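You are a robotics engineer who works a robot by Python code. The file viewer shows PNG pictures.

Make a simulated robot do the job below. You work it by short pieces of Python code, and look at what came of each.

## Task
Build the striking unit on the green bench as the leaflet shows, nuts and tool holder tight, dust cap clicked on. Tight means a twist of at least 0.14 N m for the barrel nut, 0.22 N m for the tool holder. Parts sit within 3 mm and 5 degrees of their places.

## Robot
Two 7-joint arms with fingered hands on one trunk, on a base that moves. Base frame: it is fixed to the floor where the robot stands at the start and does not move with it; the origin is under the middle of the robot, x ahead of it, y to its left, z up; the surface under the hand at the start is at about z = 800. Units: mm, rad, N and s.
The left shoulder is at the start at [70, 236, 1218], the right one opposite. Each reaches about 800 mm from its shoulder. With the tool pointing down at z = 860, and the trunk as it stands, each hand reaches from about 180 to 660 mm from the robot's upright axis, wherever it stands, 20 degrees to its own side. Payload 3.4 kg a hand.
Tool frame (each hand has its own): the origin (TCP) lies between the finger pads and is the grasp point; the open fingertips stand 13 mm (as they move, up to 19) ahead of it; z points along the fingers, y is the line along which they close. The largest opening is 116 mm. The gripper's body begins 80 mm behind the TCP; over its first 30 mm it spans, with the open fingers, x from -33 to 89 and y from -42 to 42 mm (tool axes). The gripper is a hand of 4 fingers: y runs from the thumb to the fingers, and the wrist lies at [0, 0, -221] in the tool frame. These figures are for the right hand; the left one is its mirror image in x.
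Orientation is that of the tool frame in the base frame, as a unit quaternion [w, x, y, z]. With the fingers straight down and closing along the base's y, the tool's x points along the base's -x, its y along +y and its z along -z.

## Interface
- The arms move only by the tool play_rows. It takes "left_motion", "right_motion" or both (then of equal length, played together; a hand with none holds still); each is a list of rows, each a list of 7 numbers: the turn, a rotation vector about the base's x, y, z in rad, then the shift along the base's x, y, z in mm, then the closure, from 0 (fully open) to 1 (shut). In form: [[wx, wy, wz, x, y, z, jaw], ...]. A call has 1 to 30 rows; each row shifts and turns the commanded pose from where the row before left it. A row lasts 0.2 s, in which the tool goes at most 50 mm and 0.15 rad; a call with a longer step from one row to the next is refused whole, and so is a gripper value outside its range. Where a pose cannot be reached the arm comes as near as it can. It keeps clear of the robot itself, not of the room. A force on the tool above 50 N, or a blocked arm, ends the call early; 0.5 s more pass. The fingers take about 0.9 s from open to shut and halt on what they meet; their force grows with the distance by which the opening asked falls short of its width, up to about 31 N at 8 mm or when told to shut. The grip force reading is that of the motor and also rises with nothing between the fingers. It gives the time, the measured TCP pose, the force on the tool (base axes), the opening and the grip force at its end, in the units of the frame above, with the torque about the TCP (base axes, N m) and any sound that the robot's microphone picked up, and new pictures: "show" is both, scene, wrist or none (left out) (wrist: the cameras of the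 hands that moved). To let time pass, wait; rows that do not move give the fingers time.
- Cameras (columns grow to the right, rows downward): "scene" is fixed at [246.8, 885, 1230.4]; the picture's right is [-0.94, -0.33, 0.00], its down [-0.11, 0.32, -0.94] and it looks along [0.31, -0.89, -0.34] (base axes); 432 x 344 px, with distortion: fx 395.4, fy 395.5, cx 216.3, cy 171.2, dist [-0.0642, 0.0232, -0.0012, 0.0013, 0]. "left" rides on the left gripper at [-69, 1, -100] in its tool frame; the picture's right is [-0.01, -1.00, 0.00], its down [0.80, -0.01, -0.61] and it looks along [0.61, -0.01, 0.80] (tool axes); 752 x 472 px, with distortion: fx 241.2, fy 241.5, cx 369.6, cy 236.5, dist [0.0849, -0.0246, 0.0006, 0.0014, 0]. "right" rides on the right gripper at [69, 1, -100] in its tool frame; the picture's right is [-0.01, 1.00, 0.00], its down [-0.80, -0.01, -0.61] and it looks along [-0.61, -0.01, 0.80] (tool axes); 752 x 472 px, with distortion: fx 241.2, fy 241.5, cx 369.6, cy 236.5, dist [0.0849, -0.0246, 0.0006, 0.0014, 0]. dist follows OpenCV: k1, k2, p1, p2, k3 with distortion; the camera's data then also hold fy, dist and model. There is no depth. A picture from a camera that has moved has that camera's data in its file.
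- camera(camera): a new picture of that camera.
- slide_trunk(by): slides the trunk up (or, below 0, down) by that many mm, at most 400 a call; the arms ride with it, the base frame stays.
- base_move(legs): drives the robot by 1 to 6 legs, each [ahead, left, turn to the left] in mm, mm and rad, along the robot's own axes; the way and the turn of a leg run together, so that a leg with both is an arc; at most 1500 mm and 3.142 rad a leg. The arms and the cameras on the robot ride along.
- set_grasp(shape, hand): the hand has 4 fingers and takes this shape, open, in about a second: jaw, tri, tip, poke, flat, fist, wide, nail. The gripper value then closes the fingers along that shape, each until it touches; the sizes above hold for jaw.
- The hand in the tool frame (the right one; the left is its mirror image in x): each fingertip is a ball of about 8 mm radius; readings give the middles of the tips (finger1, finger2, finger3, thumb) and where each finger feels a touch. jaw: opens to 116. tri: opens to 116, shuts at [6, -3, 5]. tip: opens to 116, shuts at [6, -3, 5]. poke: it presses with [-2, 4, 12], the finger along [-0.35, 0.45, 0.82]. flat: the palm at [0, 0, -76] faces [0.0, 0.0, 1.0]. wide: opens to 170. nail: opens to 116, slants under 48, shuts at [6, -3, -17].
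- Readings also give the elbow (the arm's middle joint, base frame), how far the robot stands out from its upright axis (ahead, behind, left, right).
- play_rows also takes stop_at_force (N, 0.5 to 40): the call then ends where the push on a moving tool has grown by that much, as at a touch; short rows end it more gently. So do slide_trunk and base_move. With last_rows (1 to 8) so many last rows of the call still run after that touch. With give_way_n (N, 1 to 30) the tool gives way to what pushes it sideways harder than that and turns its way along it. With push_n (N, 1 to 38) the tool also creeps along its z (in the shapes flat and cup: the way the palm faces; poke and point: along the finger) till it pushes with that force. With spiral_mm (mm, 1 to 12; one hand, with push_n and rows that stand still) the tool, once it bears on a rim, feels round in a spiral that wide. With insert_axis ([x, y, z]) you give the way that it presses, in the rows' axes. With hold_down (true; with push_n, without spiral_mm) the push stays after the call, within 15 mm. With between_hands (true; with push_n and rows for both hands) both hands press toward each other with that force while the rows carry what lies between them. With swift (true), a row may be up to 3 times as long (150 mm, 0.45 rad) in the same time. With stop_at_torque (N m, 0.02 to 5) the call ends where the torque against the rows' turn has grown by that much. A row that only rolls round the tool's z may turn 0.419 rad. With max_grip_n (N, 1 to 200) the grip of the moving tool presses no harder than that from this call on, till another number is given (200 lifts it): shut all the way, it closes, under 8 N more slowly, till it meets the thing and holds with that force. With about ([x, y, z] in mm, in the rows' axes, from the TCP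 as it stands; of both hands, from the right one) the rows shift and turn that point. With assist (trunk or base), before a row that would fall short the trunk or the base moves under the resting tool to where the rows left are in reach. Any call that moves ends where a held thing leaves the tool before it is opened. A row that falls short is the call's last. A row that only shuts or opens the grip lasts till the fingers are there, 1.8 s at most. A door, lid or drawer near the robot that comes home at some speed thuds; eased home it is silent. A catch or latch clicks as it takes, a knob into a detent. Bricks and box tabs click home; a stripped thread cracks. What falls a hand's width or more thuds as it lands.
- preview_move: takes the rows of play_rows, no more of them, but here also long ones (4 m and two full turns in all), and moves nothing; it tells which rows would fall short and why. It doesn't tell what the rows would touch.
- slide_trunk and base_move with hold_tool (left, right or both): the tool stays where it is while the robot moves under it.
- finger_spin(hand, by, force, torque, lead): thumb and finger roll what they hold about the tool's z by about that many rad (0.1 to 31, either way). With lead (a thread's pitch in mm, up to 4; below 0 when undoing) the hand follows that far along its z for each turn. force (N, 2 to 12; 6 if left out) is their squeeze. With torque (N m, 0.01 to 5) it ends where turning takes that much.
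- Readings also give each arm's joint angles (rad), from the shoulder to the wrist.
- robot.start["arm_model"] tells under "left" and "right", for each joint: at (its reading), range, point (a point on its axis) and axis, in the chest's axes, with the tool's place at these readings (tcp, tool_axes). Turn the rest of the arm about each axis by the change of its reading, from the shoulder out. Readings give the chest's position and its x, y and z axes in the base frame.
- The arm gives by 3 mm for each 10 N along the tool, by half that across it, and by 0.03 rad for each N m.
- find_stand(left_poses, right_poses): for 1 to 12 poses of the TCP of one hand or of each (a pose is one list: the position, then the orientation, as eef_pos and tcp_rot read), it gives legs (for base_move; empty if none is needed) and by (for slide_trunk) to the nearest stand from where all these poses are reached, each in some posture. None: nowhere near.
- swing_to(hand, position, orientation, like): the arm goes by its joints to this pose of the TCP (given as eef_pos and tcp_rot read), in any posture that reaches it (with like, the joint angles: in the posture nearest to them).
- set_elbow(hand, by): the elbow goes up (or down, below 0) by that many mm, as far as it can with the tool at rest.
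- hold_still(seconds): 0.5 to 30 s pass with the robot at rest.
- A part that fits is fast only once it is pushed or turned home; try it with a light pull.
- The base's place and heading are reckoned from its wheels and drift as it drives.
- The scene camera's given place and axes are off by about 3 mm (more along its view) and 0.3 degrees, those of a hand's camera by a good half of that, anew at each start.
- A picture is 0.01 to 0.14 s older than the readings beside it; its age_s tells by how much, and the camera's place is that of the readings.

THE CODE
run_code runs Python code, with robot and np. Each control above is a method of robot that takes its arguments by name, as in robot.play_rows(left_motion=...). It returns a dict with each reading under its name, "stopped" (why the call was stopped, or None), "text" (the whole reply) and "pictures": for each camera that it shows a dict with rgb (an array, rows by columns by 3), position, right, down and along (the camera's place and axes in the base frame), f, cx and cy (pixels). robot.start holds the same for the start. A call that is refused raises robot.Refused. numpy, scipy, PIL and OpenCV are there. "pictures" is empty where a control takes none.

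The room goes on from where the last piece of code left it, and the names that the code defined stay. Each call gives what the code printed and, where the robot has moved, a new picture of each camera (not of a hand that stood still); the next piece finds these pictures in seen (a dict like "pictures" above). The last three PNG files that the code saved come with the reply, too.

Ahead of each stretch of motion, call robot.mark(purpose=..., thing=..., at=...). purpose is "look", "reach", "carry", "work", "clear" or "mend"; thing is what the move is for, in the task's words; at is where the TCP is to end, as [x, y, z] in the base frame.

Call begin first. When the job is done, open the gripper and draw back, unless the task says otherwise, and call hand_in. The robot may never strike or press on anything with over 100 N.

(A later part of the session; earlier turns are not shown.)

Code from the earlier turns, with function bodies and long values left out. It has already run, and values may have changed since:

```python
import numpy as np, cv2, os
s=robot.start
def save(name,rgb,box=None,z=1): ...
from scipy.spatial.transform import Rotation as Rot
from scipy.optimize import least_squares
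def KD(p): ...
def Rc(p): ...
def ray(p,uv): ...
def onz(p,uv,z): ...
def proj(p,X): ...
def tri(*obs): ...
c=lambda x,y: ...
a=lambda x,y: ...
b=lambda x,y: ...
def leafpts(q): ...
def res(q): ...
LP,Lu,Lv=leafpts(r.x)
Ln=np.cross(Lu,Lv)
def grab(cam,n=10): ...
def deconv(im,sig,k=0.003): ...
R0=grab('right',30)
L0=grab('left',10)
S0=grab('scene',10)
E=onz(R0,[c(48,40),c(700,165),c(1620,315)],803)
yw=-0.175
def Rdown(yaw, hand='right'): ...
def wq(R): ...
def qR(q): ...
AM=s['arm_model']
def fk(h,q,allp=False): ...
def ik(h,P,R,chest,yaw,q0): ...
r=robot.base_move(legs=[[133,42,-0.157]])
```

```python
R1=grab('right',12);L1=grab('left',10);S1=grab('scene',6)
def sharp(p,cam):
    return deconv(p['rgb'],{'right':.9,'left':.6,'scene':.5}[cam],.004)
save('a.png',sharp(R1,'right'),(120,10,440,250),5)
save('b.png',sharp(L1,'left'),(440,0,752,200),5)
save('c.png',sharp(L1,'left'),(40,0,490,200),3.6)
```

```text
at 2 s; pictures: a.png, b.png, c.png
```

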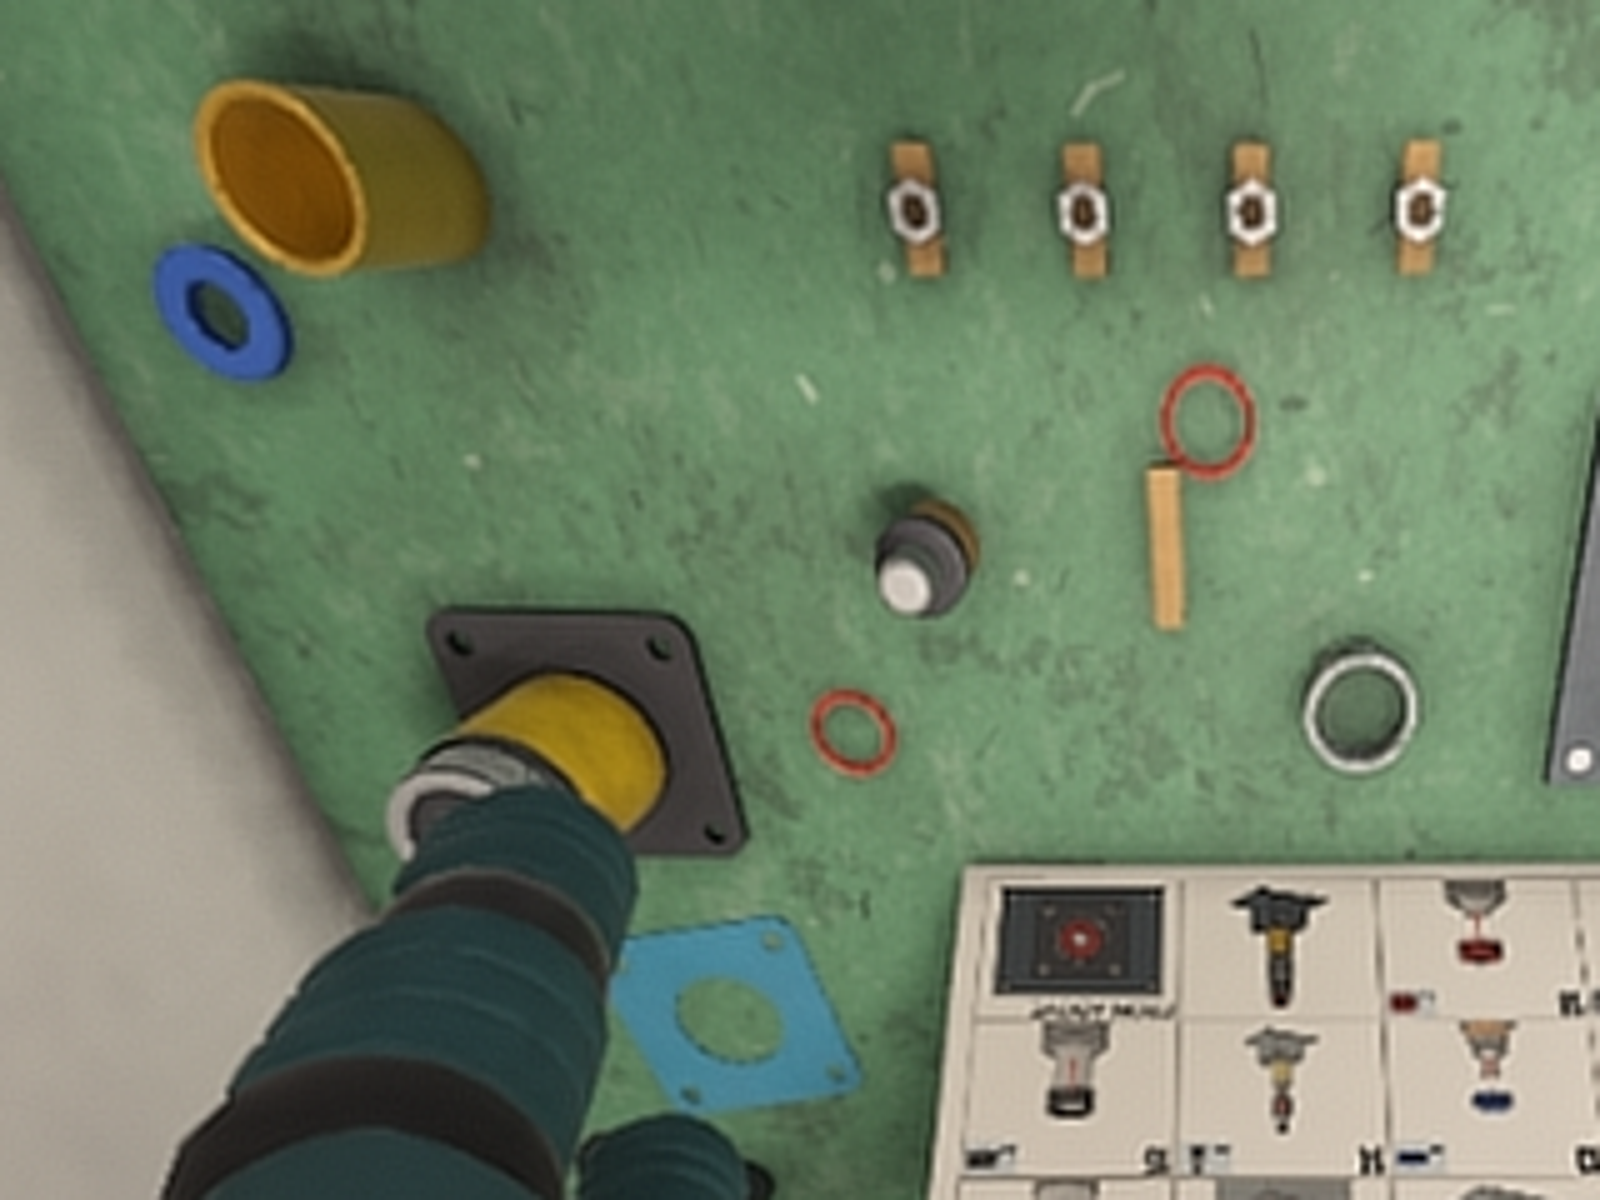

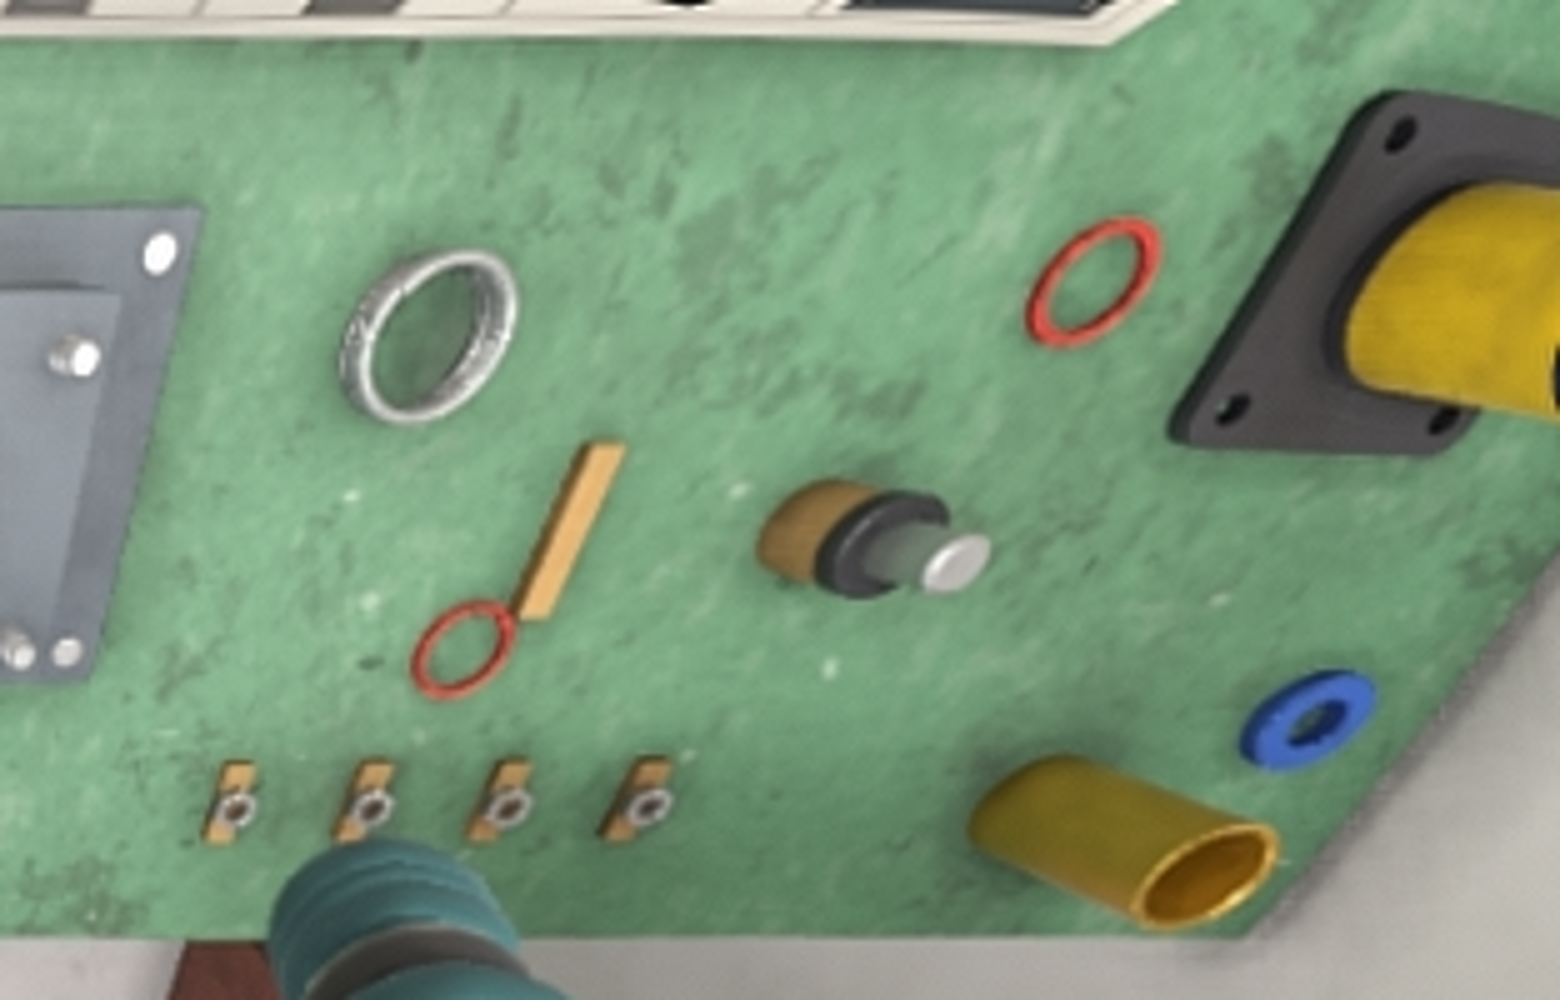

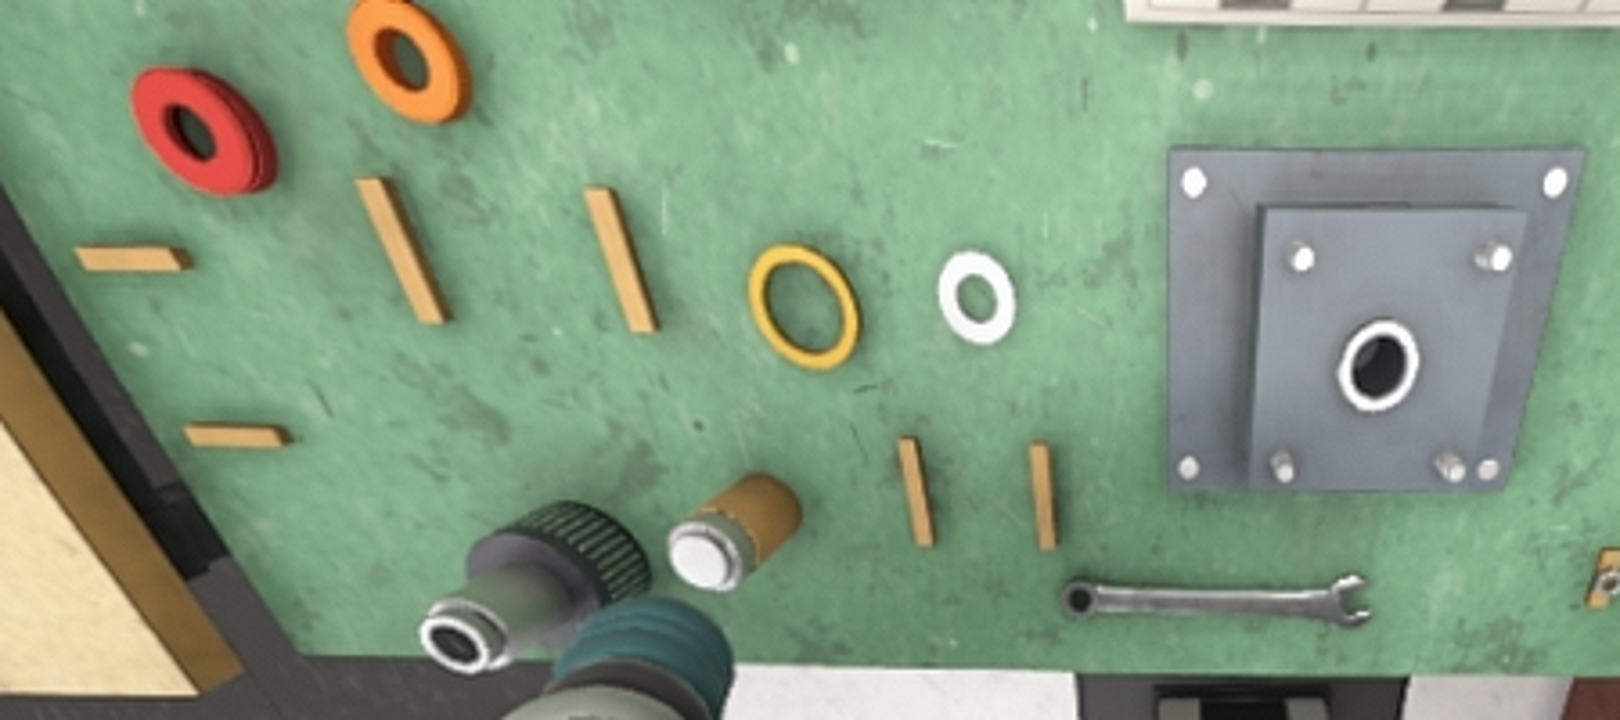

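```python
YAW=-0.16;O=np.array([537.,-34.,0]);RB=Rot.from_euler('z',YAW)
def W(p): return RB.apply(np.asarray(p,float))+O
def B(p): return RB.inv().apply(np.asarray(p,float)-O)
def Rd(h,deg=0,pitch=0):
    # fingers down; deg = heading of the hand camera's look in the bench frame; pitch tips the fingers forward
    base=Rot.from_quat([0,1,0,0]) if h=='right' else Rot.from_quat([1,0,0,0])
    return Rot.from_euler('z',YAW+np.radians(deg))*Rot.from_euler('y',-np.radians(pitch))*base
ST={};JAW={'left':0.,'right':0.};LOG=[]
def upd(r):
    ST.update({k:v for k,v in r.items() if k not in('pictures',)});LOG.append(r.get('text'));return r
upd(r)
def pose(h): return np.array(ST[h+'_eef_pos'],float),qR(ST[h+'_tcp_rot'])
def heading(h,R=None):
    R=R or pose(h)[1];x=(RB.inv()*R).apply([-1 if h=='right' else 1,0,0]);return np.degrees(np.arctan2(x[1],x[0]))
def rep(h):
    P,R=pose(h)
    print(h,'B',B(P),'head %.1f'%heading(h),'z',(RB.inv()*R).apply([0,0,1]).round(3).tolist(),'w',ST[h+'_width'],'g',ST[h+'_grasp_force'],'F',RB.inv().apply(ST[h+'_wrist_force']),'T',RB.inv().apply(ST[h+'_wrist_torque']).round(3).tolist(),'\n   q',ST[h+'_joint angles'],'elbow',B(ST[h+'_elbow']),'t',ST['clock'],'stop:',ST['stopped'])
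def extra(r):
    skip=('clock','left_','right_','trunk travel','robot x','stands out','chest ')
    for l in r['text'].split('\n'):
        if not l.startswith(skip) or 'touch' in l or 'feel' in l: print('  >',l)
robot.mark(purpose='reach',thing='gasket',at=ST['right_eef_pos'])
r=upd(robot.set_grasp(shape='nail',hand='right'));print(r['text'])
```

```text
clock: 3.3
left_eef_pos: [546.6, 42.4, 1173.3]
left_tcp_rot: [0.0, 0.08, 0.997, 0.0]
left_wrist_force: [0.7, -0.1, -0.4]
left_wrist_torque: [0.0, 0.01, -0.06]
left_width: 115.9
left_grasp_force: 0.0
left_shape: jaw
left_fingertips: [[-19.0, 65.6, 5.6], [18.8, 65.4, 4.9], [19.0, -65.9, 5.2], [-19.7, -66.7, 4.8]]
left_joint angles: [1.843, 0.525, -1.321, 1.784, -1.246, 1.887, -0.23]
left_elbow: [497.7, 328.0, 1293.9]
right_eef_pos: [457.5, -224.6, 1172.8]
right_tcp_rot: [-0.001, 0.078, 0.997, 0.001]
right_wrist_force: [-0.5, -0.4, 0.8]
right_wrist_torque: [0.01, -0.02, -0.02]
right_width: 115.9
right_grasp_force: 0.0
right_shape: nail
right_fingertips: [[18.4, 66.0, 5.5], [-18.9, 65.7, 5.2], [-19.3, -66.3, 4.9], [18.8, -66.5, 5.3]]
right_joint angles: [-0.122, 2.487, 0.536, 2.1, -0.637, 1.346, 2.311]
right_elbow: [196.2, -373.8, 1438.6]
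trunk travel left (down, up): [-725.0, 215.0]
robot x, y, heading: [135.0, 28.6, -0.162]
stands out: [499.0, 263.0, 415.0, 465.0]
chest position: [137.6, 30.1, 1219.4]
chest axes: [[0.9873, -0.1589, -0.0023], [0.1589, 0.9873, 0.0004], [0.0022, -0.0007, 1.0]]
at 3 s; pictures: scene
```

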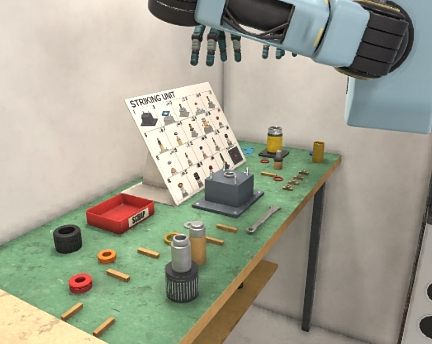

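```python
mask=np.zeros((472,752),np.uint8)
cv2.fillPoly(mask,[np.array([(80,472),(130,405),(152,380),(152,240),(200,175),(225,165),(247,178),(240,230),(270,240),(268,305),(287,368),(370,363),(462,368),(478,310),(475,240),(500,228),(495,175),(520,162),(545,180),(604,225),(596,380),(620,410),(658,472)])],1)
CAMT={'right':np.array([69,1,-100.]),'left':np.array([-69,1,-100.])}
def camat(h,P,R,ref=None):
    p0={'right':R0,'left':L0}[h];Rt=Rot.from_quat([0,1,0,0])
    M=R.as_matrix()@Rt.inv().as_matrix()@Rc(p0)
    p={k:p0[k] for k in('f','fy','cx','cy','dist')};p.update(position=np.array(P)+R.apply(CAMT[h]),right=M[:,0],down=M[:,1],along=M[:,2]);return p
print(B(LP))
cells=np.array([[LP[0]+Lu*410*(0.03+0.94*(i+.5)/5)+Lv*301*(0.03+0.85*(j+.5)/4) for i in range(5)] for j in range(4)])
def score(P,R,rows):
    p=camat('right',P,R);C=cells[rows].reshape(-1,3)
    pts=np.concatenate([C+Lu*du+Lv*dv for du,dv in((0,0),(35,30),(-35,30),(0,-30))])
    if ((pts-p['position'])@p['along']).min()<40: return 0,0
    uv=proj(p,pts);ok=(uv[:,0]>2)&(uv[:,0]<749)&(uv[:,1]>2)&(uv[:,1]<469)
    ok[ok]&=mask[uv[ok,1].astype(int),uv[ok,0].astype(int)]==0
    J=np.stack([proj(p,C+Lu)-proj(p,C),proj(p,C+Lv)-proj(p,C)],-1);sv=np.linalg.svd(J)[1][:,1]
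    return ok.mean(),sv.min()
for rows in ([0,1,2,3],[0,1],[2,3]):
  best=[]
  for pit in range(20,85,10):
    R=Rd('right',0,pit)
    for u in range(40,220,15):
        for z in range(900,1160,15):
            P=W([u,-110,z])
            if (P+R.apply([0,0,13])-LP[0])@Ln<35: continue
            f,sv=score(P,R,rows)
            if f>.96: best.append((round(sv,2),round(f,2),pit,u,z))
  print(rows,sorted(best)[::-1][:6])
print(score(*pose('right'),[0,1,2,3]))
```

```text
[[ 104.57   92.15  804.16]
 [  98.36 -318.3   804.16]
 [ 252.87   89.91 1066.38]
 [ 246.66 -320.55 1066.38]]
[0, 1, 2, 3] [(np.float64(0.77), np.float64(0.96), 20, 85, 1155), (np.float64(0.72), np.float64(0.98), 30, 40, 1140)]
[0, 1] [(np.float64(1.18), np.float64(1.0), 20, 130, 1020), (np.float64(1.11), np.float64(0.98), 20, 115, 1020), (np.float64(1.07), np.float64(1.0), 20, 115, 1035), (np.float64(1.05), np.float64(1.0), 30, 85, 1020), (np.float64(1.04), np.float64(1.0), 20, 115, 1050), (np.float64(1.03), np.float64(1.0), 30, 85, 1035)]
[2, 3] [(np.float64(1.18), np.float64(1.0), 20, 190, 1125), (np.float64(1.14), np.float64(1.0), 20, 190, 1140), (np.float64(1.12), np.float64(1.0), 30, 160, 1125), (np.float64(1.07), np.float64(1.0), 20, 175, 1140), (np.float64(1.05), np.float64(0.98), 30, 145, 1125), (np.float64(1.04), np.float64(1.0), 20, 175, 1155)]
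(np.float64(0.8125), np.float64(0.4149185334477562))
at 3 s; pictures: none, as the robot has not moved
```

```python
from scipy.spatial.transform import Slerp
from scipy.ndimage import gaussian_filter1d
def path(h,wps,step=40.,rstep=.135,n=None,smooth=18.):
    """wps: list of (P base, R or None, jaw or None); rounded corners, eased ends"""
    P0,R0_=pose(h);Ps=[P0];Rs=[R0_];Js=[JAW[h]]
    for w in wps:
        Ps.append(np.array(w[0],float));Rs.append(w[1] if len(w)>1 and w[1] is not None else Rs[-1]);Js.append(w[2] if len(w)>2 and w[2] is not None else Js[-1])
    d=[max(np.linalg.norm(Ps[i+1]-Ps[i])/step,(Rs[i+1]*Rs[i].inv()).magnitude()/rstep,1e-3) for i in range(len(wps))]
    T=np.r_[0,np.cumsum(d)];tt=np.linspace(0,T[-1],600)
    PP=np.stack([np.interp(tt,T,np.array(Ps)[:,k]) for k in range(3)],1)
    if len(wps)>1 and smooth:
        sg=min(smooth/step/(T[-1]/600),60);E=np.r_[2*PP[0]-PP[:0:-1],PP,2*PP[-1]-PP[-2::-1]]
        PP=gaussian_filter1d(E,sg,axis=0)[599:1199]
    N=max(n or 0,int(np.ceil(T[-1]+(1.2 if T[-1]>1 else 0))),1)
    w=np.ones(N)
    if N>=3: w[0]=.5;w[-1]=.3
    sv=np.r_[0,np.cumsum(w)]/w.sum()*T[-1];sv[-1]=T[-1]
    Pn=np.stack([np.interp(sv,tt,PP[:,k]) for k in range(3)],1);Rn=Slerp(T,Rot.concatenate(Rs))(np.clip(sv,0,T[-1]));Jn=np.interp(sv,T,Js)
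    return [[*map(float,(Rn[i+1]*Rn[i].inv()).as_rotvec()),*map(float,Pn[i+1]-Pn[i]),float(np.clip(Jn[i+1],0,1))] for i in range(N)]
def play(left=None,right=None,quiet=False,**kw):
    k={}
    if left is not None and right is not None:
        n=max(len(left),len(right));left=left+[[0]*6+[left[-1][6]]]*(n-len(left));right=right+[[0]*6+[right[-1][6]]]*(n-len(right))
    if left is not None: k['left_motion']=left
    if right is not None: k['right_motion']=right
    r=upd(robot.play_rows(**k,**kw))
    for h,m in(('left',left),('right',right)):
        if m is not None:
            JAW[h]=m[-1][6]
            if not quiet: rep(h)
    extra(r);return r
def prev(left=None,right=None):
    k={}
    if left is not None: k['left_motion']=left
    if right is not None: k['right_motion']=right
    t=robot.preview_move(**k)['text'];print('PREVIEW',t);return t
P=W([172,-110,1125]);rows=path('right',[(P,Rd('right',0,25))]);print(len(rows));prev(right=rows)
robot.mark(purpose='look',thing='leaflet',at=P.tolist())
r=play(right=rows)
R2=grab('right',12)
def rect(p,cam,u0,u1,v0,v1,k=4):
    uu,vv=np.meshgrid(np.arange(u0,u1,1/k),np.arange(v1,v0,-1/k))
    uv=proj(p,LP[0]+uu[...,None]*Lu+vv[...,None]*Lv).astype(np.float32)
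    return np.clip(cv2.remap(sharp(p,cam).astype(np.float32),uv[...,0],uv[...,1],cv2.INTER_CUBIC),0,255)
save('a.png',rect(R2,'right',0,250,125,290,6));save('b.png',rect(R2,'right',160,410,125,290,6))
```

```text
8
PREVIEW right hand would fall short: row 8 (row 8: joint 1, 2 at its end (1 is at the shoulder); short by 13.0 mm and 0.017 rad; another posture of the arm reaches the last pose; with assist the robot looks for a place from which the rows are in reach)
right fingertips at the last pose, as now bent (base frame): [[684.0, -102.0, 1113.0], [718.0, -107.0, 1129.0], [697.0, -238.0, 1129.0], [663.0, -232.0, 1113.0]]
right B [ 155.37 -116.64 1127.4 ] head -0.1 z [0.395, -0.0, -0.919] w 115.9 g 0.0 F [ 0.54 -0.22  0.5 ] T [0.01, 0.002, -0.02] 
   q [-1.159, 2.555, 1.396, 1.653, -1.581, 1.398, 2.639] elbow [-111.73 -362.13 1312.7 ] t 5.4 stop: None
  > right hand out of reach, approached as far as the arm can: row 7 (row 7: joint 1, 2 at its end (1 is at the shoulder); short by 5.0 mm and 0.0 rad)
  > right joints allow a turn about the tool's z of: [0.349, -5.585]
at 5 s; pictures: scene, right, a.png, b.png
```

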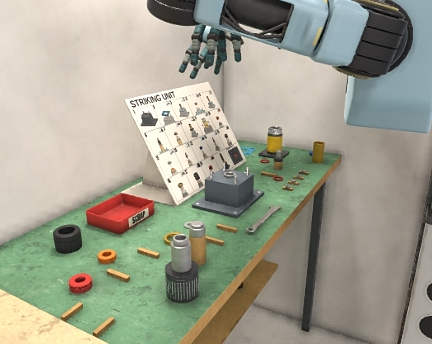

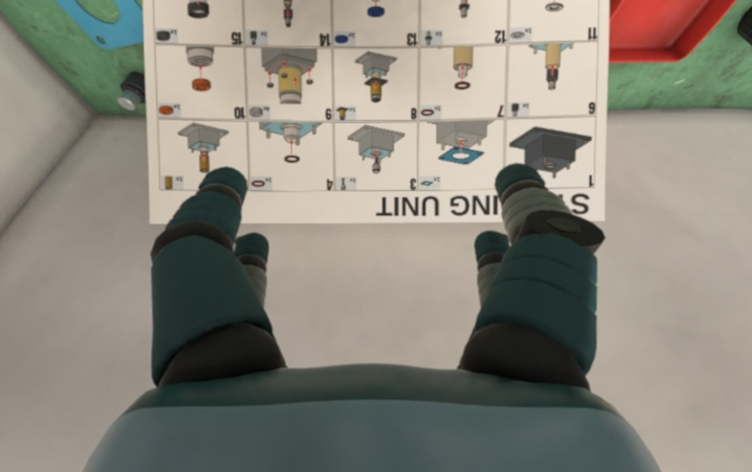

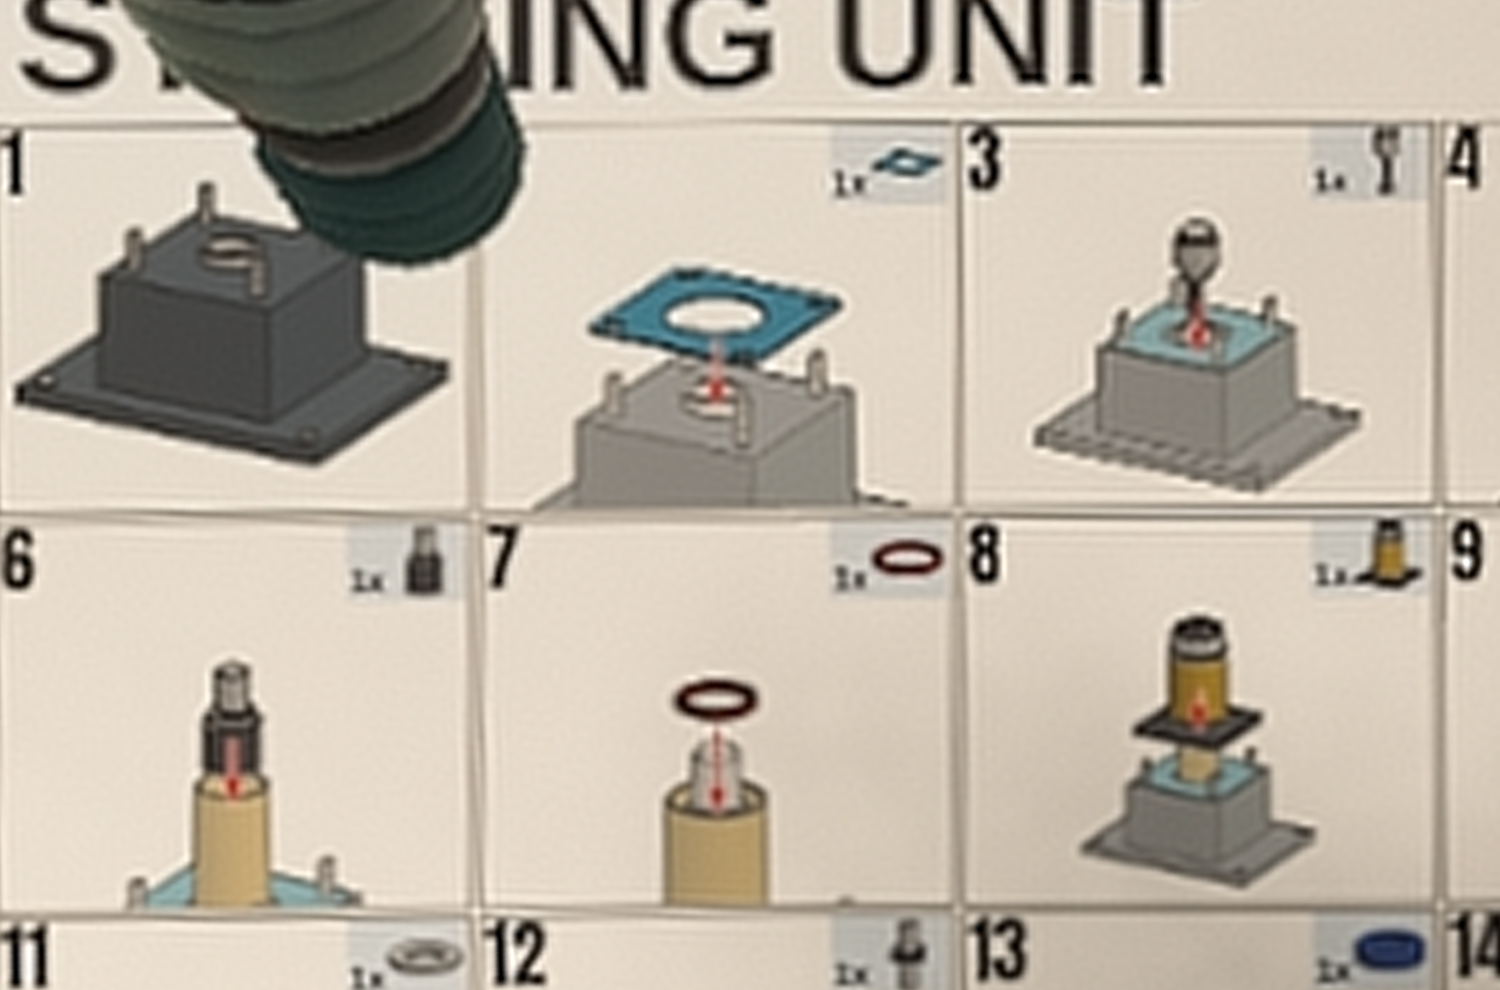

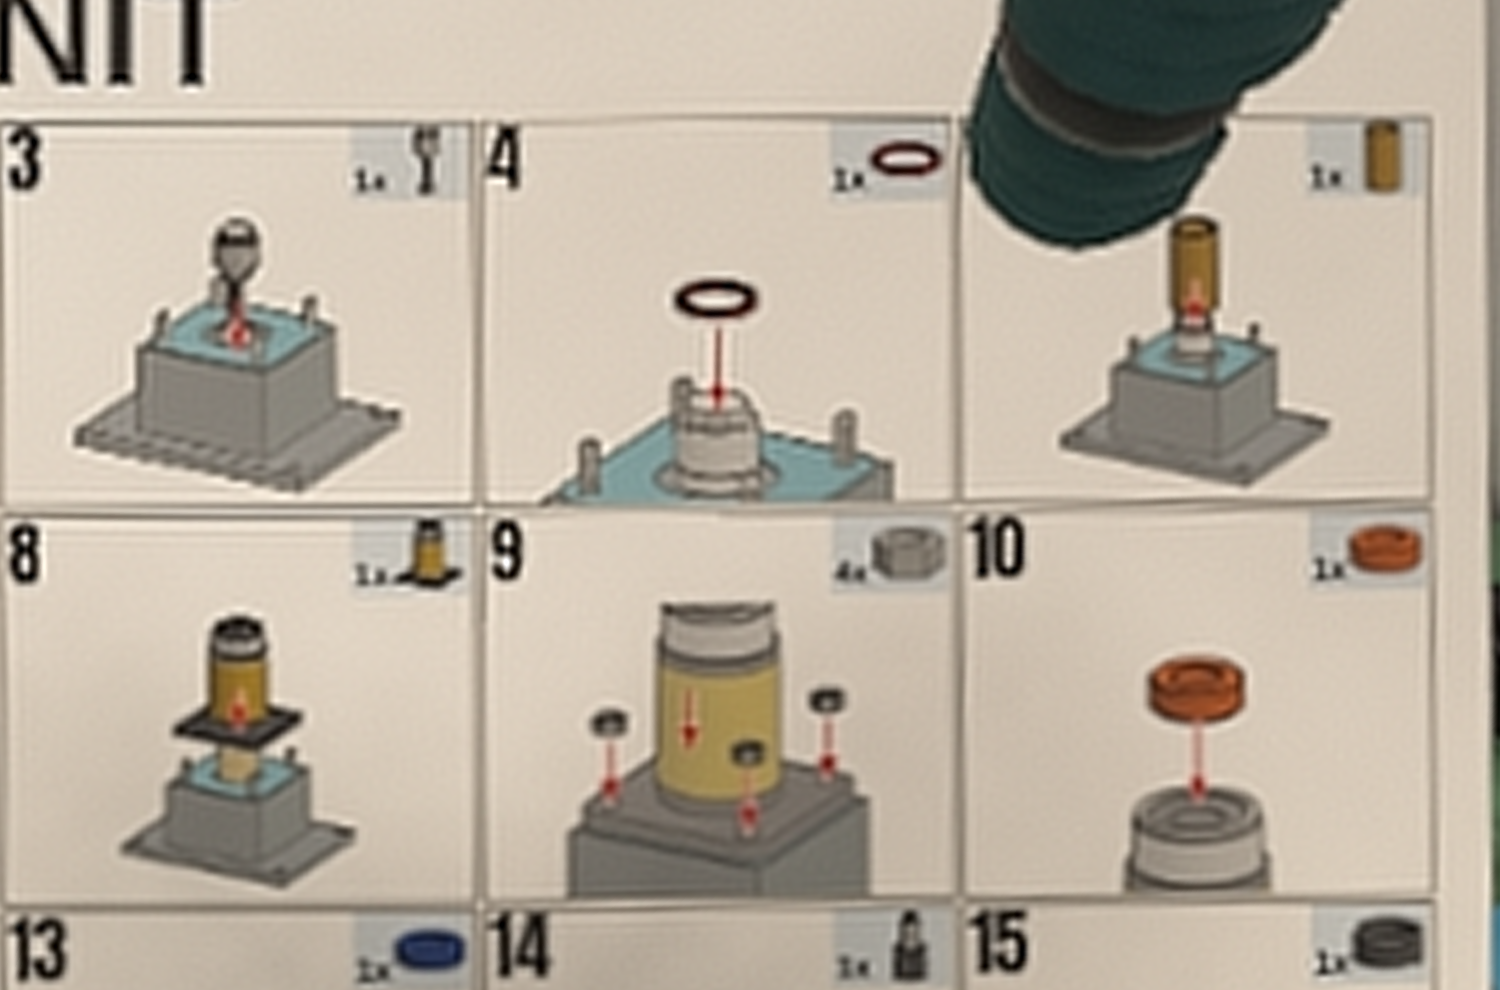

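```python
S2=grab('scene',6)
g=sharp(R2,'right');save('a.png',np.clip((g-40)*1.8,0,255),(0,0,200,280),4.5)
save('b.png',np.clip((S0['rgb']-100)*2,0,255),(200,0,432,344),4)
save('c.png',np.clip((R1['rgb']-40)*1.8,0,255),(0,0,376,472),2.5)
```

```text
at 5 s; pictures: a.png, b.png, c.png
```

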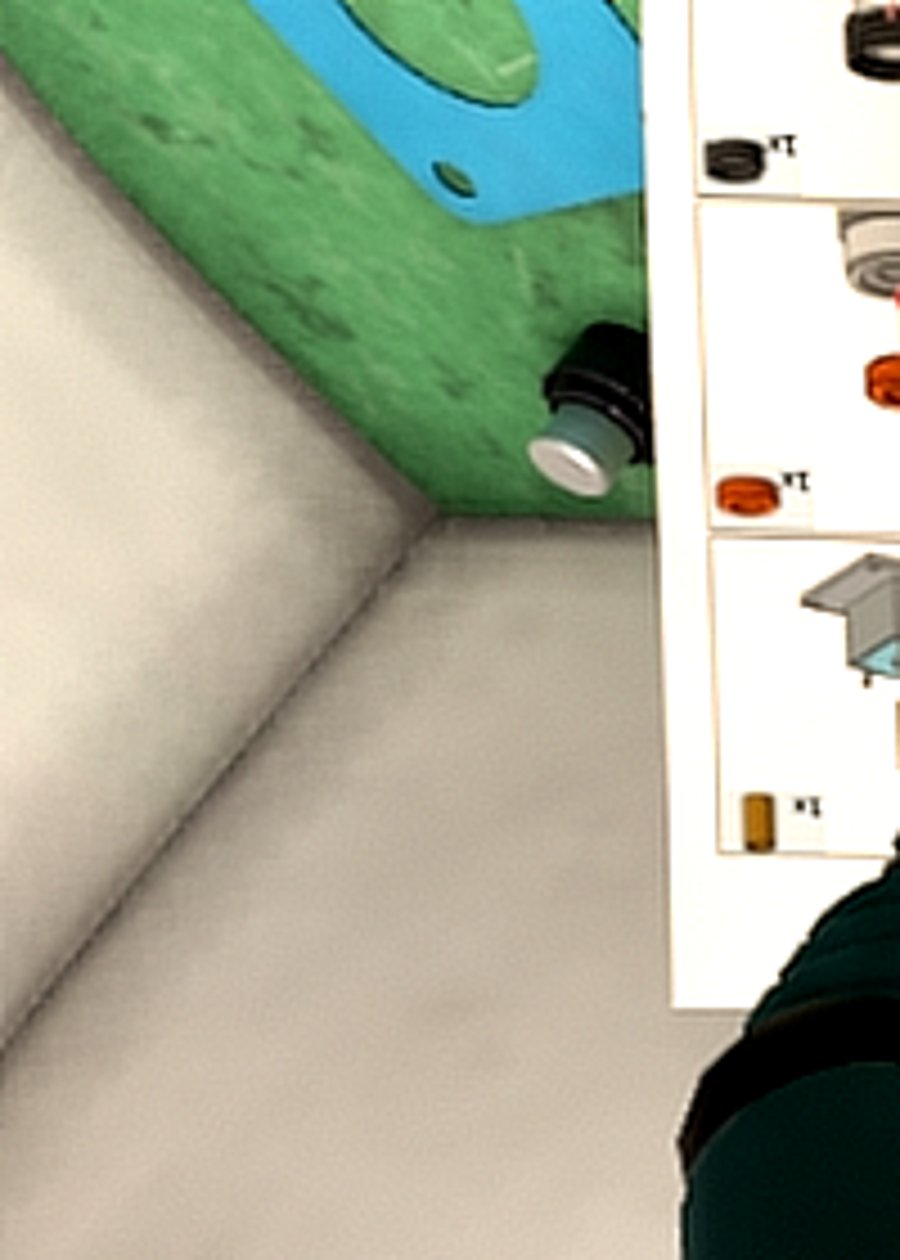

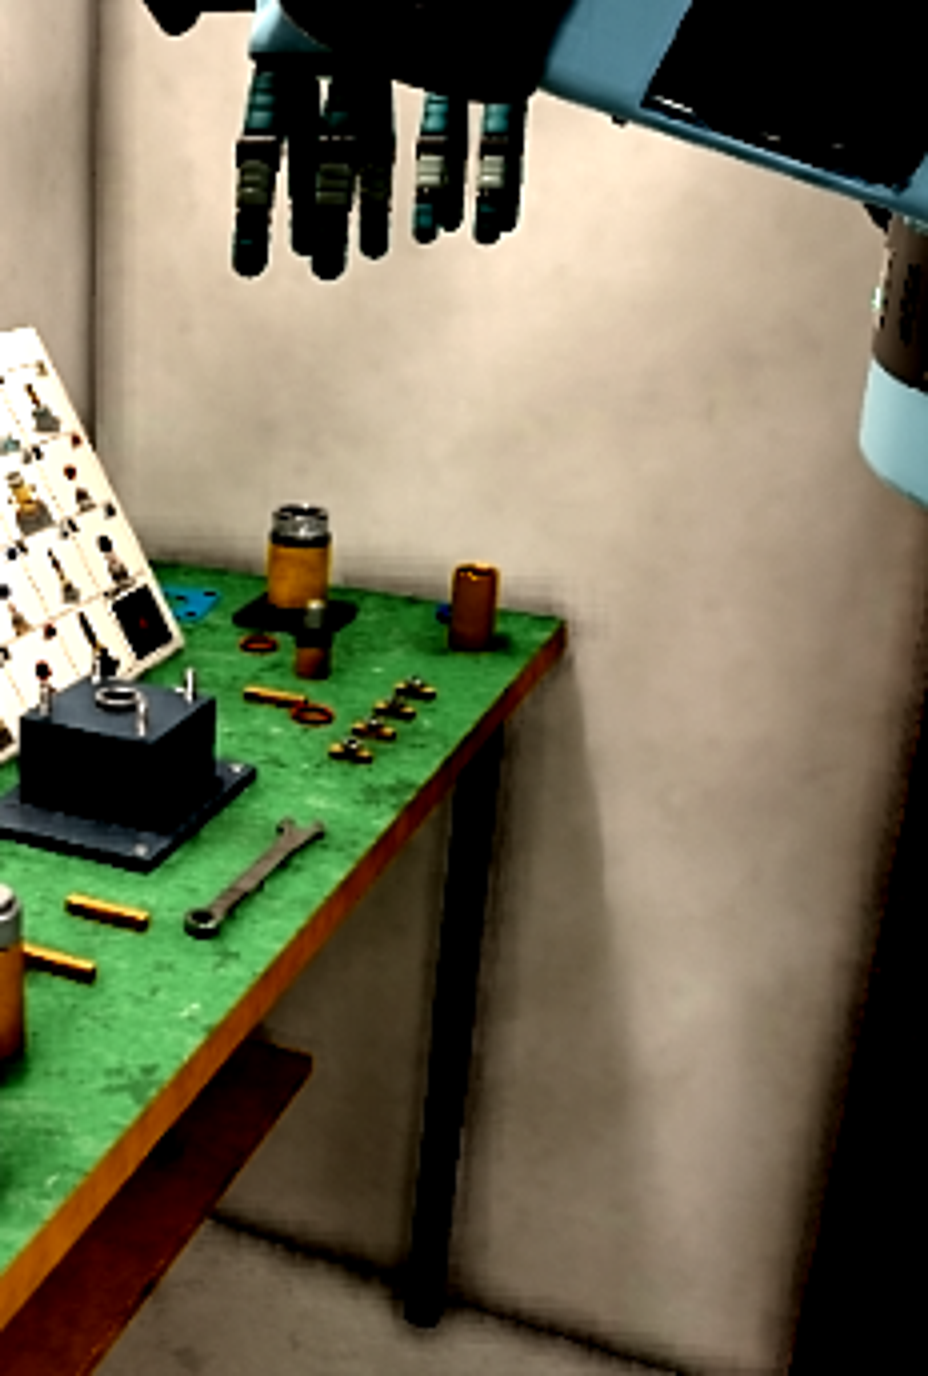

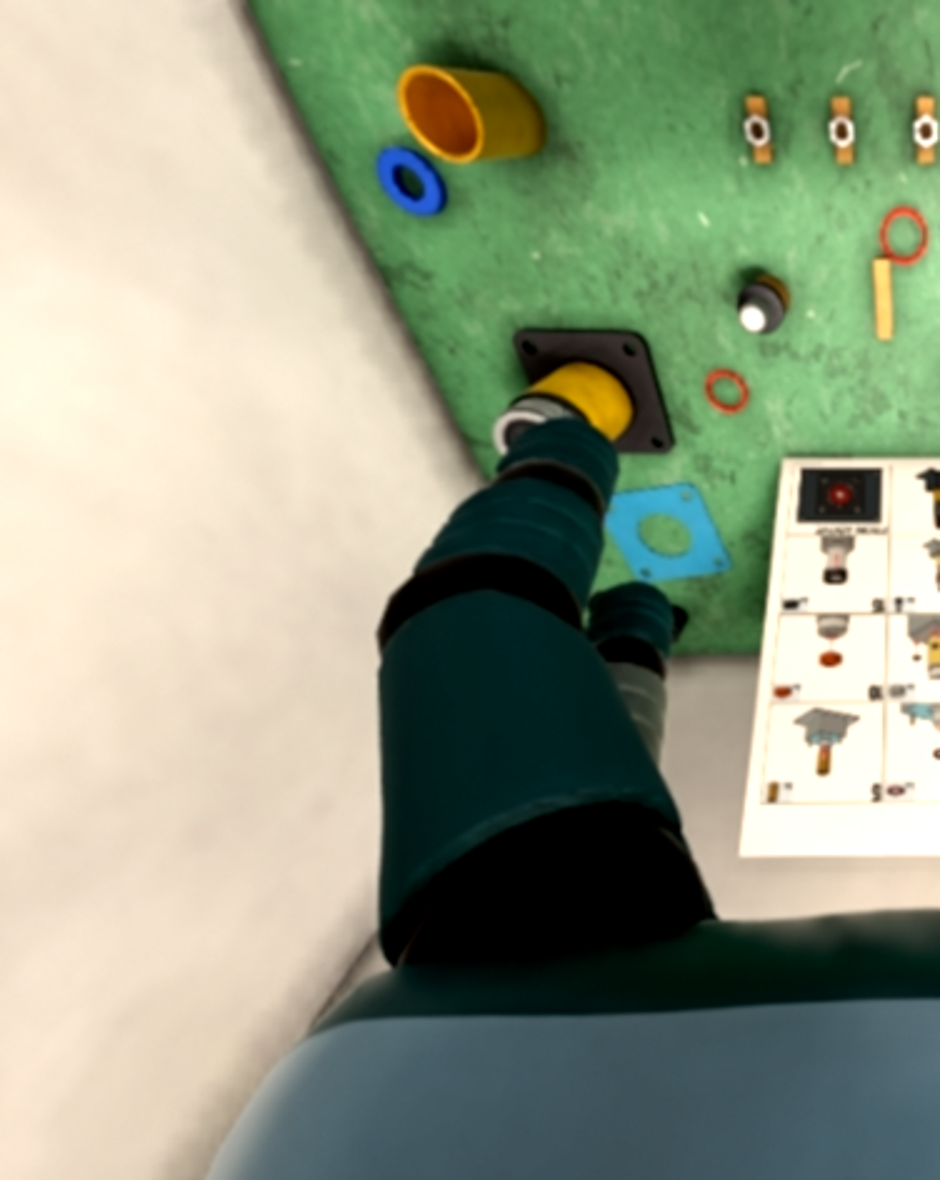

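```python
print('wall foot',B(onz(S0,[(200+210/4,1217/4),(200+450/4,1297/4),(200+700/4,1368/4)],0)))
print('bench corner',B(onz(R2,(438/4.5,514/4.5),803)))
def vline(*obs):
    A=[];b_=[]
    for p,uv in obs:
        d=ray(p,uv);n=np.array([-d[1],d[0]]);n/=np.linalg.norm(n);A.append(n);b_.append(n@np.array(p['position'][:2]))
    return np.r_[np.linalg.lstsq(np.array(A),np.array(b_),rcond=None)[0],0]
print('wall corner',B(vline((S0,(223.3,60)),(R2,(200/4.5,803/4.5)))),B(vline((S0,(223.3,60)),(R2,(200/4.5,803/4.5)),(R1,(350/2.5,972/2.5)))))
print('door foot',B(onz(L1,[(443,287),(477,188)],0)), B(onz(L0,[(470,168),(485,165)],0)))
for z in (840,850,860): print('striker top',B(onz(R2,(570/4.5,466/4.5),z)))
print('striker base',B(onz(R2,(625/4.5,365/4.5),803)),B(onz(R1,(660/2.5,622/2.5),803)))
print('gasket',B(onz(R1,[(120+x/5,10+y/5) for x,y in((730,1018),(772,940),(836,1073),(690,1094),(620,965))],804)))
print('robot',B([135,28.6,0]))
```

```text
wall foot [[ 158.35 -583.37    0.  ]
 [-134.   -582.54    0.  ]
 [-399.15 -598.26    0.  ]]
bench corner [ 321.54 -567.38  803.  ]
wall corner [ 268.49 -478.35    0.  ] [ 317.56 -566.81    0.  ]
door foot [[-1396.77  -508.74     0.  ]
 [ -555.04  -536.87     0.  ]] [[-491.76 -516.3     0.  ]
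 [-464.57 -586.39    0.  ]]
striker top [ 279.02 -466.89  840.  ]
striker top [ 272.6  -456.85  850.  ]
striker top [ 266.17 -446.82  860.  ]
striker base [ 268.24 -456.58  803.  ] [ 276.98 -467.19  803.  ]
gasket [[ 173.41 -434.31  804.  ]
 [ 134.38 -406.01  804.  ]
 [ 203.59 -394.03  804.  ]
 [ 214.94 -463.8   804.  ]
 [ 146.44 -473.49  804.  ]]
robot [-406.84   -2.25    0.  ]
at 5 s; pictures: none, as the robot has not moved
```

```python
sh=np.array([-120,-25,0])
for h,nm,p,hd in (('right','nut',[-105,-150,815],0),('right','nut',[-105,-150,815],90),('right','bore',[0,0,880],45),('right','bore',[0,0,880],0),('right','bore',[0,0,1080],45),('right','tube',[-104,-443,860],0),('right','blue',[-77,-529,806],0),('right','blue',[-77,-529,806],-45),('right','striker',[272,-457,845],0),('right','gasket',[173,-434,806],90),
   ('left','piston',[-80,290,875],0),('left','holder',[-107,390,850],0),('left','bore',[0,0,880],-45),('left','bore',[0,0,1100],-45),('left','sleeve',[195,375,825],0),('left','nut',[-105,-150,815],-70)):
    r=robot.find_stand(**{h+'_poses':[W(np.array(p)+sh).tolist()+wq(Rd(h,hd))]});print(h,nm,hd,r['text'].replace('\n',' '))
# chest front/bottom from the scene picture
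for v in (100,130,160):
    d=ray(S2,(346,125));o=np.array(S2['position']);db=RB.inv().apply(d);ob=B(o);print(ob+db*(v-ob[1])/db[1])
```

```text
right nut 0 legs: [] by: 100.0
right nut 90 legs: [] by: 100.0
right bore 45 legs: [] by: 0.0
right bore 0 legs: [] by: 0.0
right bore 45 legs: [] by: 0.0
right tube 0 legs: [] by: 0.0
right blue 0 legs: [] by: 0.0
right blue -45 legs: [] by: 0.0
right striker 0 legs: [[150.0, 0.0, 0.0]] by: 0.0
right gasket 90 legs: [] by: -100.0
left piston 0 legs: [] by: 100.0
left holder 0 legs: [] by: 100.0
left bore -45 legs: [] by: 0.0
left bore -45 legs: [] by: 0.0
left sleeve 0 legs: [] by: 0.0
left nut -70 legs: [[0.0, -75.0, 0.0]] by: 0.0
[-298.33  100.   1061.53]
[-303.64  130.   1068.18]
[-308.94  160.   1074.84]
at 5 s; pictures: scene
```

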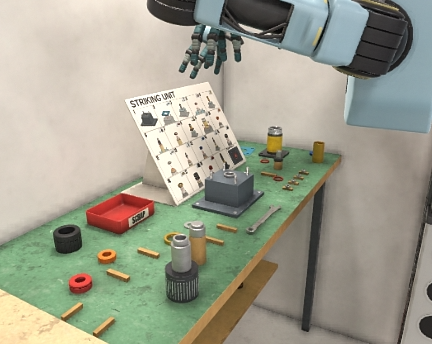

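```python
def longrows(h,wps):
    P,R=pose(h);rows=[]
    for w in wps:
        rows.append([*map(float,(w[1]*R.inv()).as_rotvec()),*map(float,np.array(w[0])-P),JAW[h]]);P,R=np.array(w[0]),w[1]
    return rows
ax=B([135,28.6,0])
for nm,p,hd in (('striker',[559,479,845],0),('gasket',[460,456,806],-90),('nut',[182,172,815],0),('nut',[182,172,815],-90),('piston',[207,268,875],0),('holder',[180,368,850],0),('tube',[183,465,860],0),('blue',[210,550,806],0),('bore',[287,22,880],-45),('bore',[287,22,1100],-45)):
    print(nm,hd,end=' ');prev(left=longrows('left',[(W(ax+[380,200,1080]),Rd('left',-80)),(W(ax+p+[0,0,60]),Rd('left',hd)),(W(ax+p),Rd('left',hd))]))
```

```text
striker 0 PREVIEW every row is in reach
left fingertips at the last pose, as now bent (base frame): [[734.0, 351.0, 841.0], [771.0, 345.0, 841.0], [792.0, 475.0, 841.0], [755.0, 481.0, 841.0]]
gasket -90 PREVIEW every row is in reach
left fingertips at the last pose, as now bent (base frame): [[599.0, 435.0, 802.0], [593.0, 398.0, 802.0], [724.0, 377.0, 802.0], [730.0, 414.0, 802.0]]
nut 0 PREVIEW left hand would fall short: row 2, 3 (row 2: joint 4 at its end (1 is at the shoulder); short by 171.0 mm and 0.82 rad; the last pose is in reach with the trunk moved by 50.0 mm; with assist the robot looks for a place from which the rows are in reach)
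left fingertips at the last pose, as now bent (base frame): [[313.0, 108.0, 811.0], [350.0, 102.0, 811.0], [371.0, 232.0, 811.0], [334.0, 238.0, 811.0]]
nut -90 PREVIEW left hand would fall short: row 2, 3 (row 2: joint 4 at its end (1 is at the shoulder); short by 168.0 mm and 0.105 rad; the last pose is in reach with the trunk moved by 50.0 mm; with assist the robot looks for a place from which the rows are in reach)
left fingertips at the last pose, as now bent (base frame): [[280.0, 199.0, 811.0], [274.0, 162.0, 811.0], [404.0, 141.0, 811.0], [410.0, 178.0, 811.0]]
piston 0 PREVIEW left hand would fall short: row 2, 3 (row 2: joint 4 at its end (1 is at the shoulder); short by 132.0 mm and 0.768 rad; the last pose is in reach with the trunk moved by 100.0 mm; with assist the robot looks for a place from which the rows are in reach)
left fingertips at the last pose, as now bent (base frame): [[353.0, 199.0, 871.0], [390.0, 193.0, 871.0], [411.0, 323.0, 871.0], [373.0, 329.0, 871.0]]
holder 0 PREVIEW left hand would fall short: row 2, 3 (row 2: joint 4 at its end (1 is at the shoulder); short by 190.0 mm and 0.838 rad; the last pose is in reach with the trunk moved by 50.0 mm; with assist the robot looks for a place from which the rows are in reach)
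left fingertips at the last pose, as now bent (base frame): [[342.0, 302.0, 846.0], [379.0, 296.0, 846.0], [400.0, 426.0, 846.0], [363.0, 432.0, 846.0]]
tube 0 PREVIEW left hand would fall short: row 2 (row 2: joint 4 at its end (1 is at the shoulder); short by 195.0 mm and 0.733 rad; another posture of the arm reaches the last pose; with assist the robot looks for a place from which the rows are in reach)
left fingertips at the last pose, as now bent (base frame): [[360.0, 397.0, 856.0], [398.0, 391.0, 856.0], [419.0, 521.0, 856.0], [381.0, 527.0, 856.0]]
blue 0 PREVIEW every row is in reach
left fingertips at the last pose, as now bent (base frame): [[400.0, 476.0, 802.0], [438.0, 470.0, 802.0], [459.0, 601.0, 802.0], [421.0, 607.0, 802.0]]
bore -45 PREVIEW every row is in reach
left fingertips at the last pose, as now bent (base frame): [[357.0, -18.0, 876.0], [379.0, -49.0, 876.0], [486.0, 28.0, 876.0], [464.0, 59.0, 876.0]]
bore -45 PREVIEW every row is in reach
left fingertips at the last pose, as now bent (base frame): [[357.0, -18.0, 1096.0], [379.0, -49.0, 1096.0], [486.0, 28.0, 1096.0], [464.0, 59.0, 1096.0]]
at 5 s; pictures: scene
```

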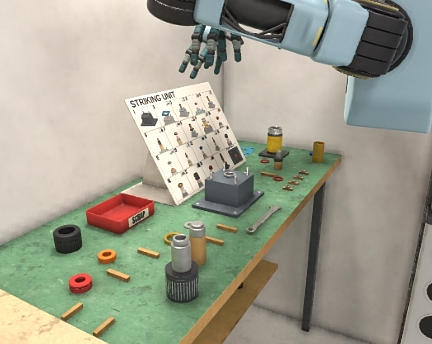

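```python
for q4 in (0.035,0.3,2.3,2.4,2.51):
    P,T,pts=fk('right',[0.5,1,0,q4,0,0,0],True);print(q4,np.linalg.norm(pts[5]-pts[1]).round(1))
def solve_all(h,p,R,axis,turn,zc=1219,N=14):
    ch=W([axis[0]+2.5,axis[1],zc]);yaw=YAW+turn;out=[];rng=np.random.default_rng(0)
    for i in range(N):
        q0=np.array([rng.uniform(-.8,1.8),rng.uniform(.2,1.4),rng.uniform(-1.5,.5),1.7,rng.uniform(-2.3,-1),1.4,1.5])
        q,e=ik(h,W(p),R,ch,yaw,q0)
        if e<.5:
            el=B(Rot.from_euler('z',yaw).apply(fk(h,q,True)[2][3])+ch);rg=np.array(AM[h]['range'])
            out.append((round(float(np.min(np.minimum(q-rg[:,0],rg[:,1]-q))),2),q.round(2).tolist(),el.round(0).tolist()))
    return sorted(out)[::-1]
for nm,h,p,hd in (('gasket','right',[173,-434,806],90),('striker','right',[272,-457,845],0),('tube','right',[-104,-443,860],-30),('tube up','right',[-104,-443,920],-30),('oring','right',[-55,-212,806],0),('oring up','right',[-55,-212,880],0),('bore','right',[0,0,890],60),('bore','right',[0,0,1000],60),('piston','left',[-80,290,875],0),('piston up','left',[-80,290,960],0),('bore','left',[0,0,960],-30)):
    o=solve_all(h,p,Rd(h,hd),(-346,-2),.26);print(nm,len(o),o[:1])
```

```text
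0.035 578.0
0.3 579.2
2.3 289.4
2.4 264.0
2.51 235.5
gasket 14 [(0.94, [0.82, 1.4, -1.33, 1.34, -1.57, 1.06, 0.18], [-93.0, -453.0, 1175.0])]
striker 14 [(0.56, [1.01, 0.98, -1.05, 0.6, -1.78, 1.35, 1.39], [-13.0, -378.0, 1140.0])]
tube 14 [(0.22, [0.96, 2.35, -1.88, 2.29, -1.75, 0.73, 2.31], [-304.0, -457.0, 1311.0])]
tube up 14 [(0.13, [-1.0, 0.3, 1.2, 2.38, -2.08, 1.84, 1.92], [-392.0, -368.0, 1074.0])]
oring 14 [(0.07, [0.03, 1.48, -0.9, 2.45, -2.36, 1.14, 2.93], [-130.0, -469.0, 1173.0])]
oring up 0 []
bore 14 [(0.35, [1.02, 0.67, -1.42, 2.16, -2.03, 1.64, 2.22], [14.0, -304.0, 1103.0])]
bore 14 [(0.23, [1.29, 0.67, -1.3, 2.24, -1.69, 1.78, 2.32], [38.0, -297.0, 1163.0])]
piston 14 [(0.22, [0.89, 1.15, -1.32, 2.3, -2.02, 1.47, 2.44], [-294.0, 503.0, 1139.0])]
piston up 14 [(0.12, [1.08, 1.2, -1.22, 2.39, -1.76, 1.63, 2.47], [-291.0, 510.0, 1170.0])]
bore 14 [(0.27, [1.26, 0.03, -1.44, 1.73, -1.86, 1.73, 2.44], [-80.0, 291.0, 1141.0])]
at 5 s; pictures: none, as the robot has not moved
```

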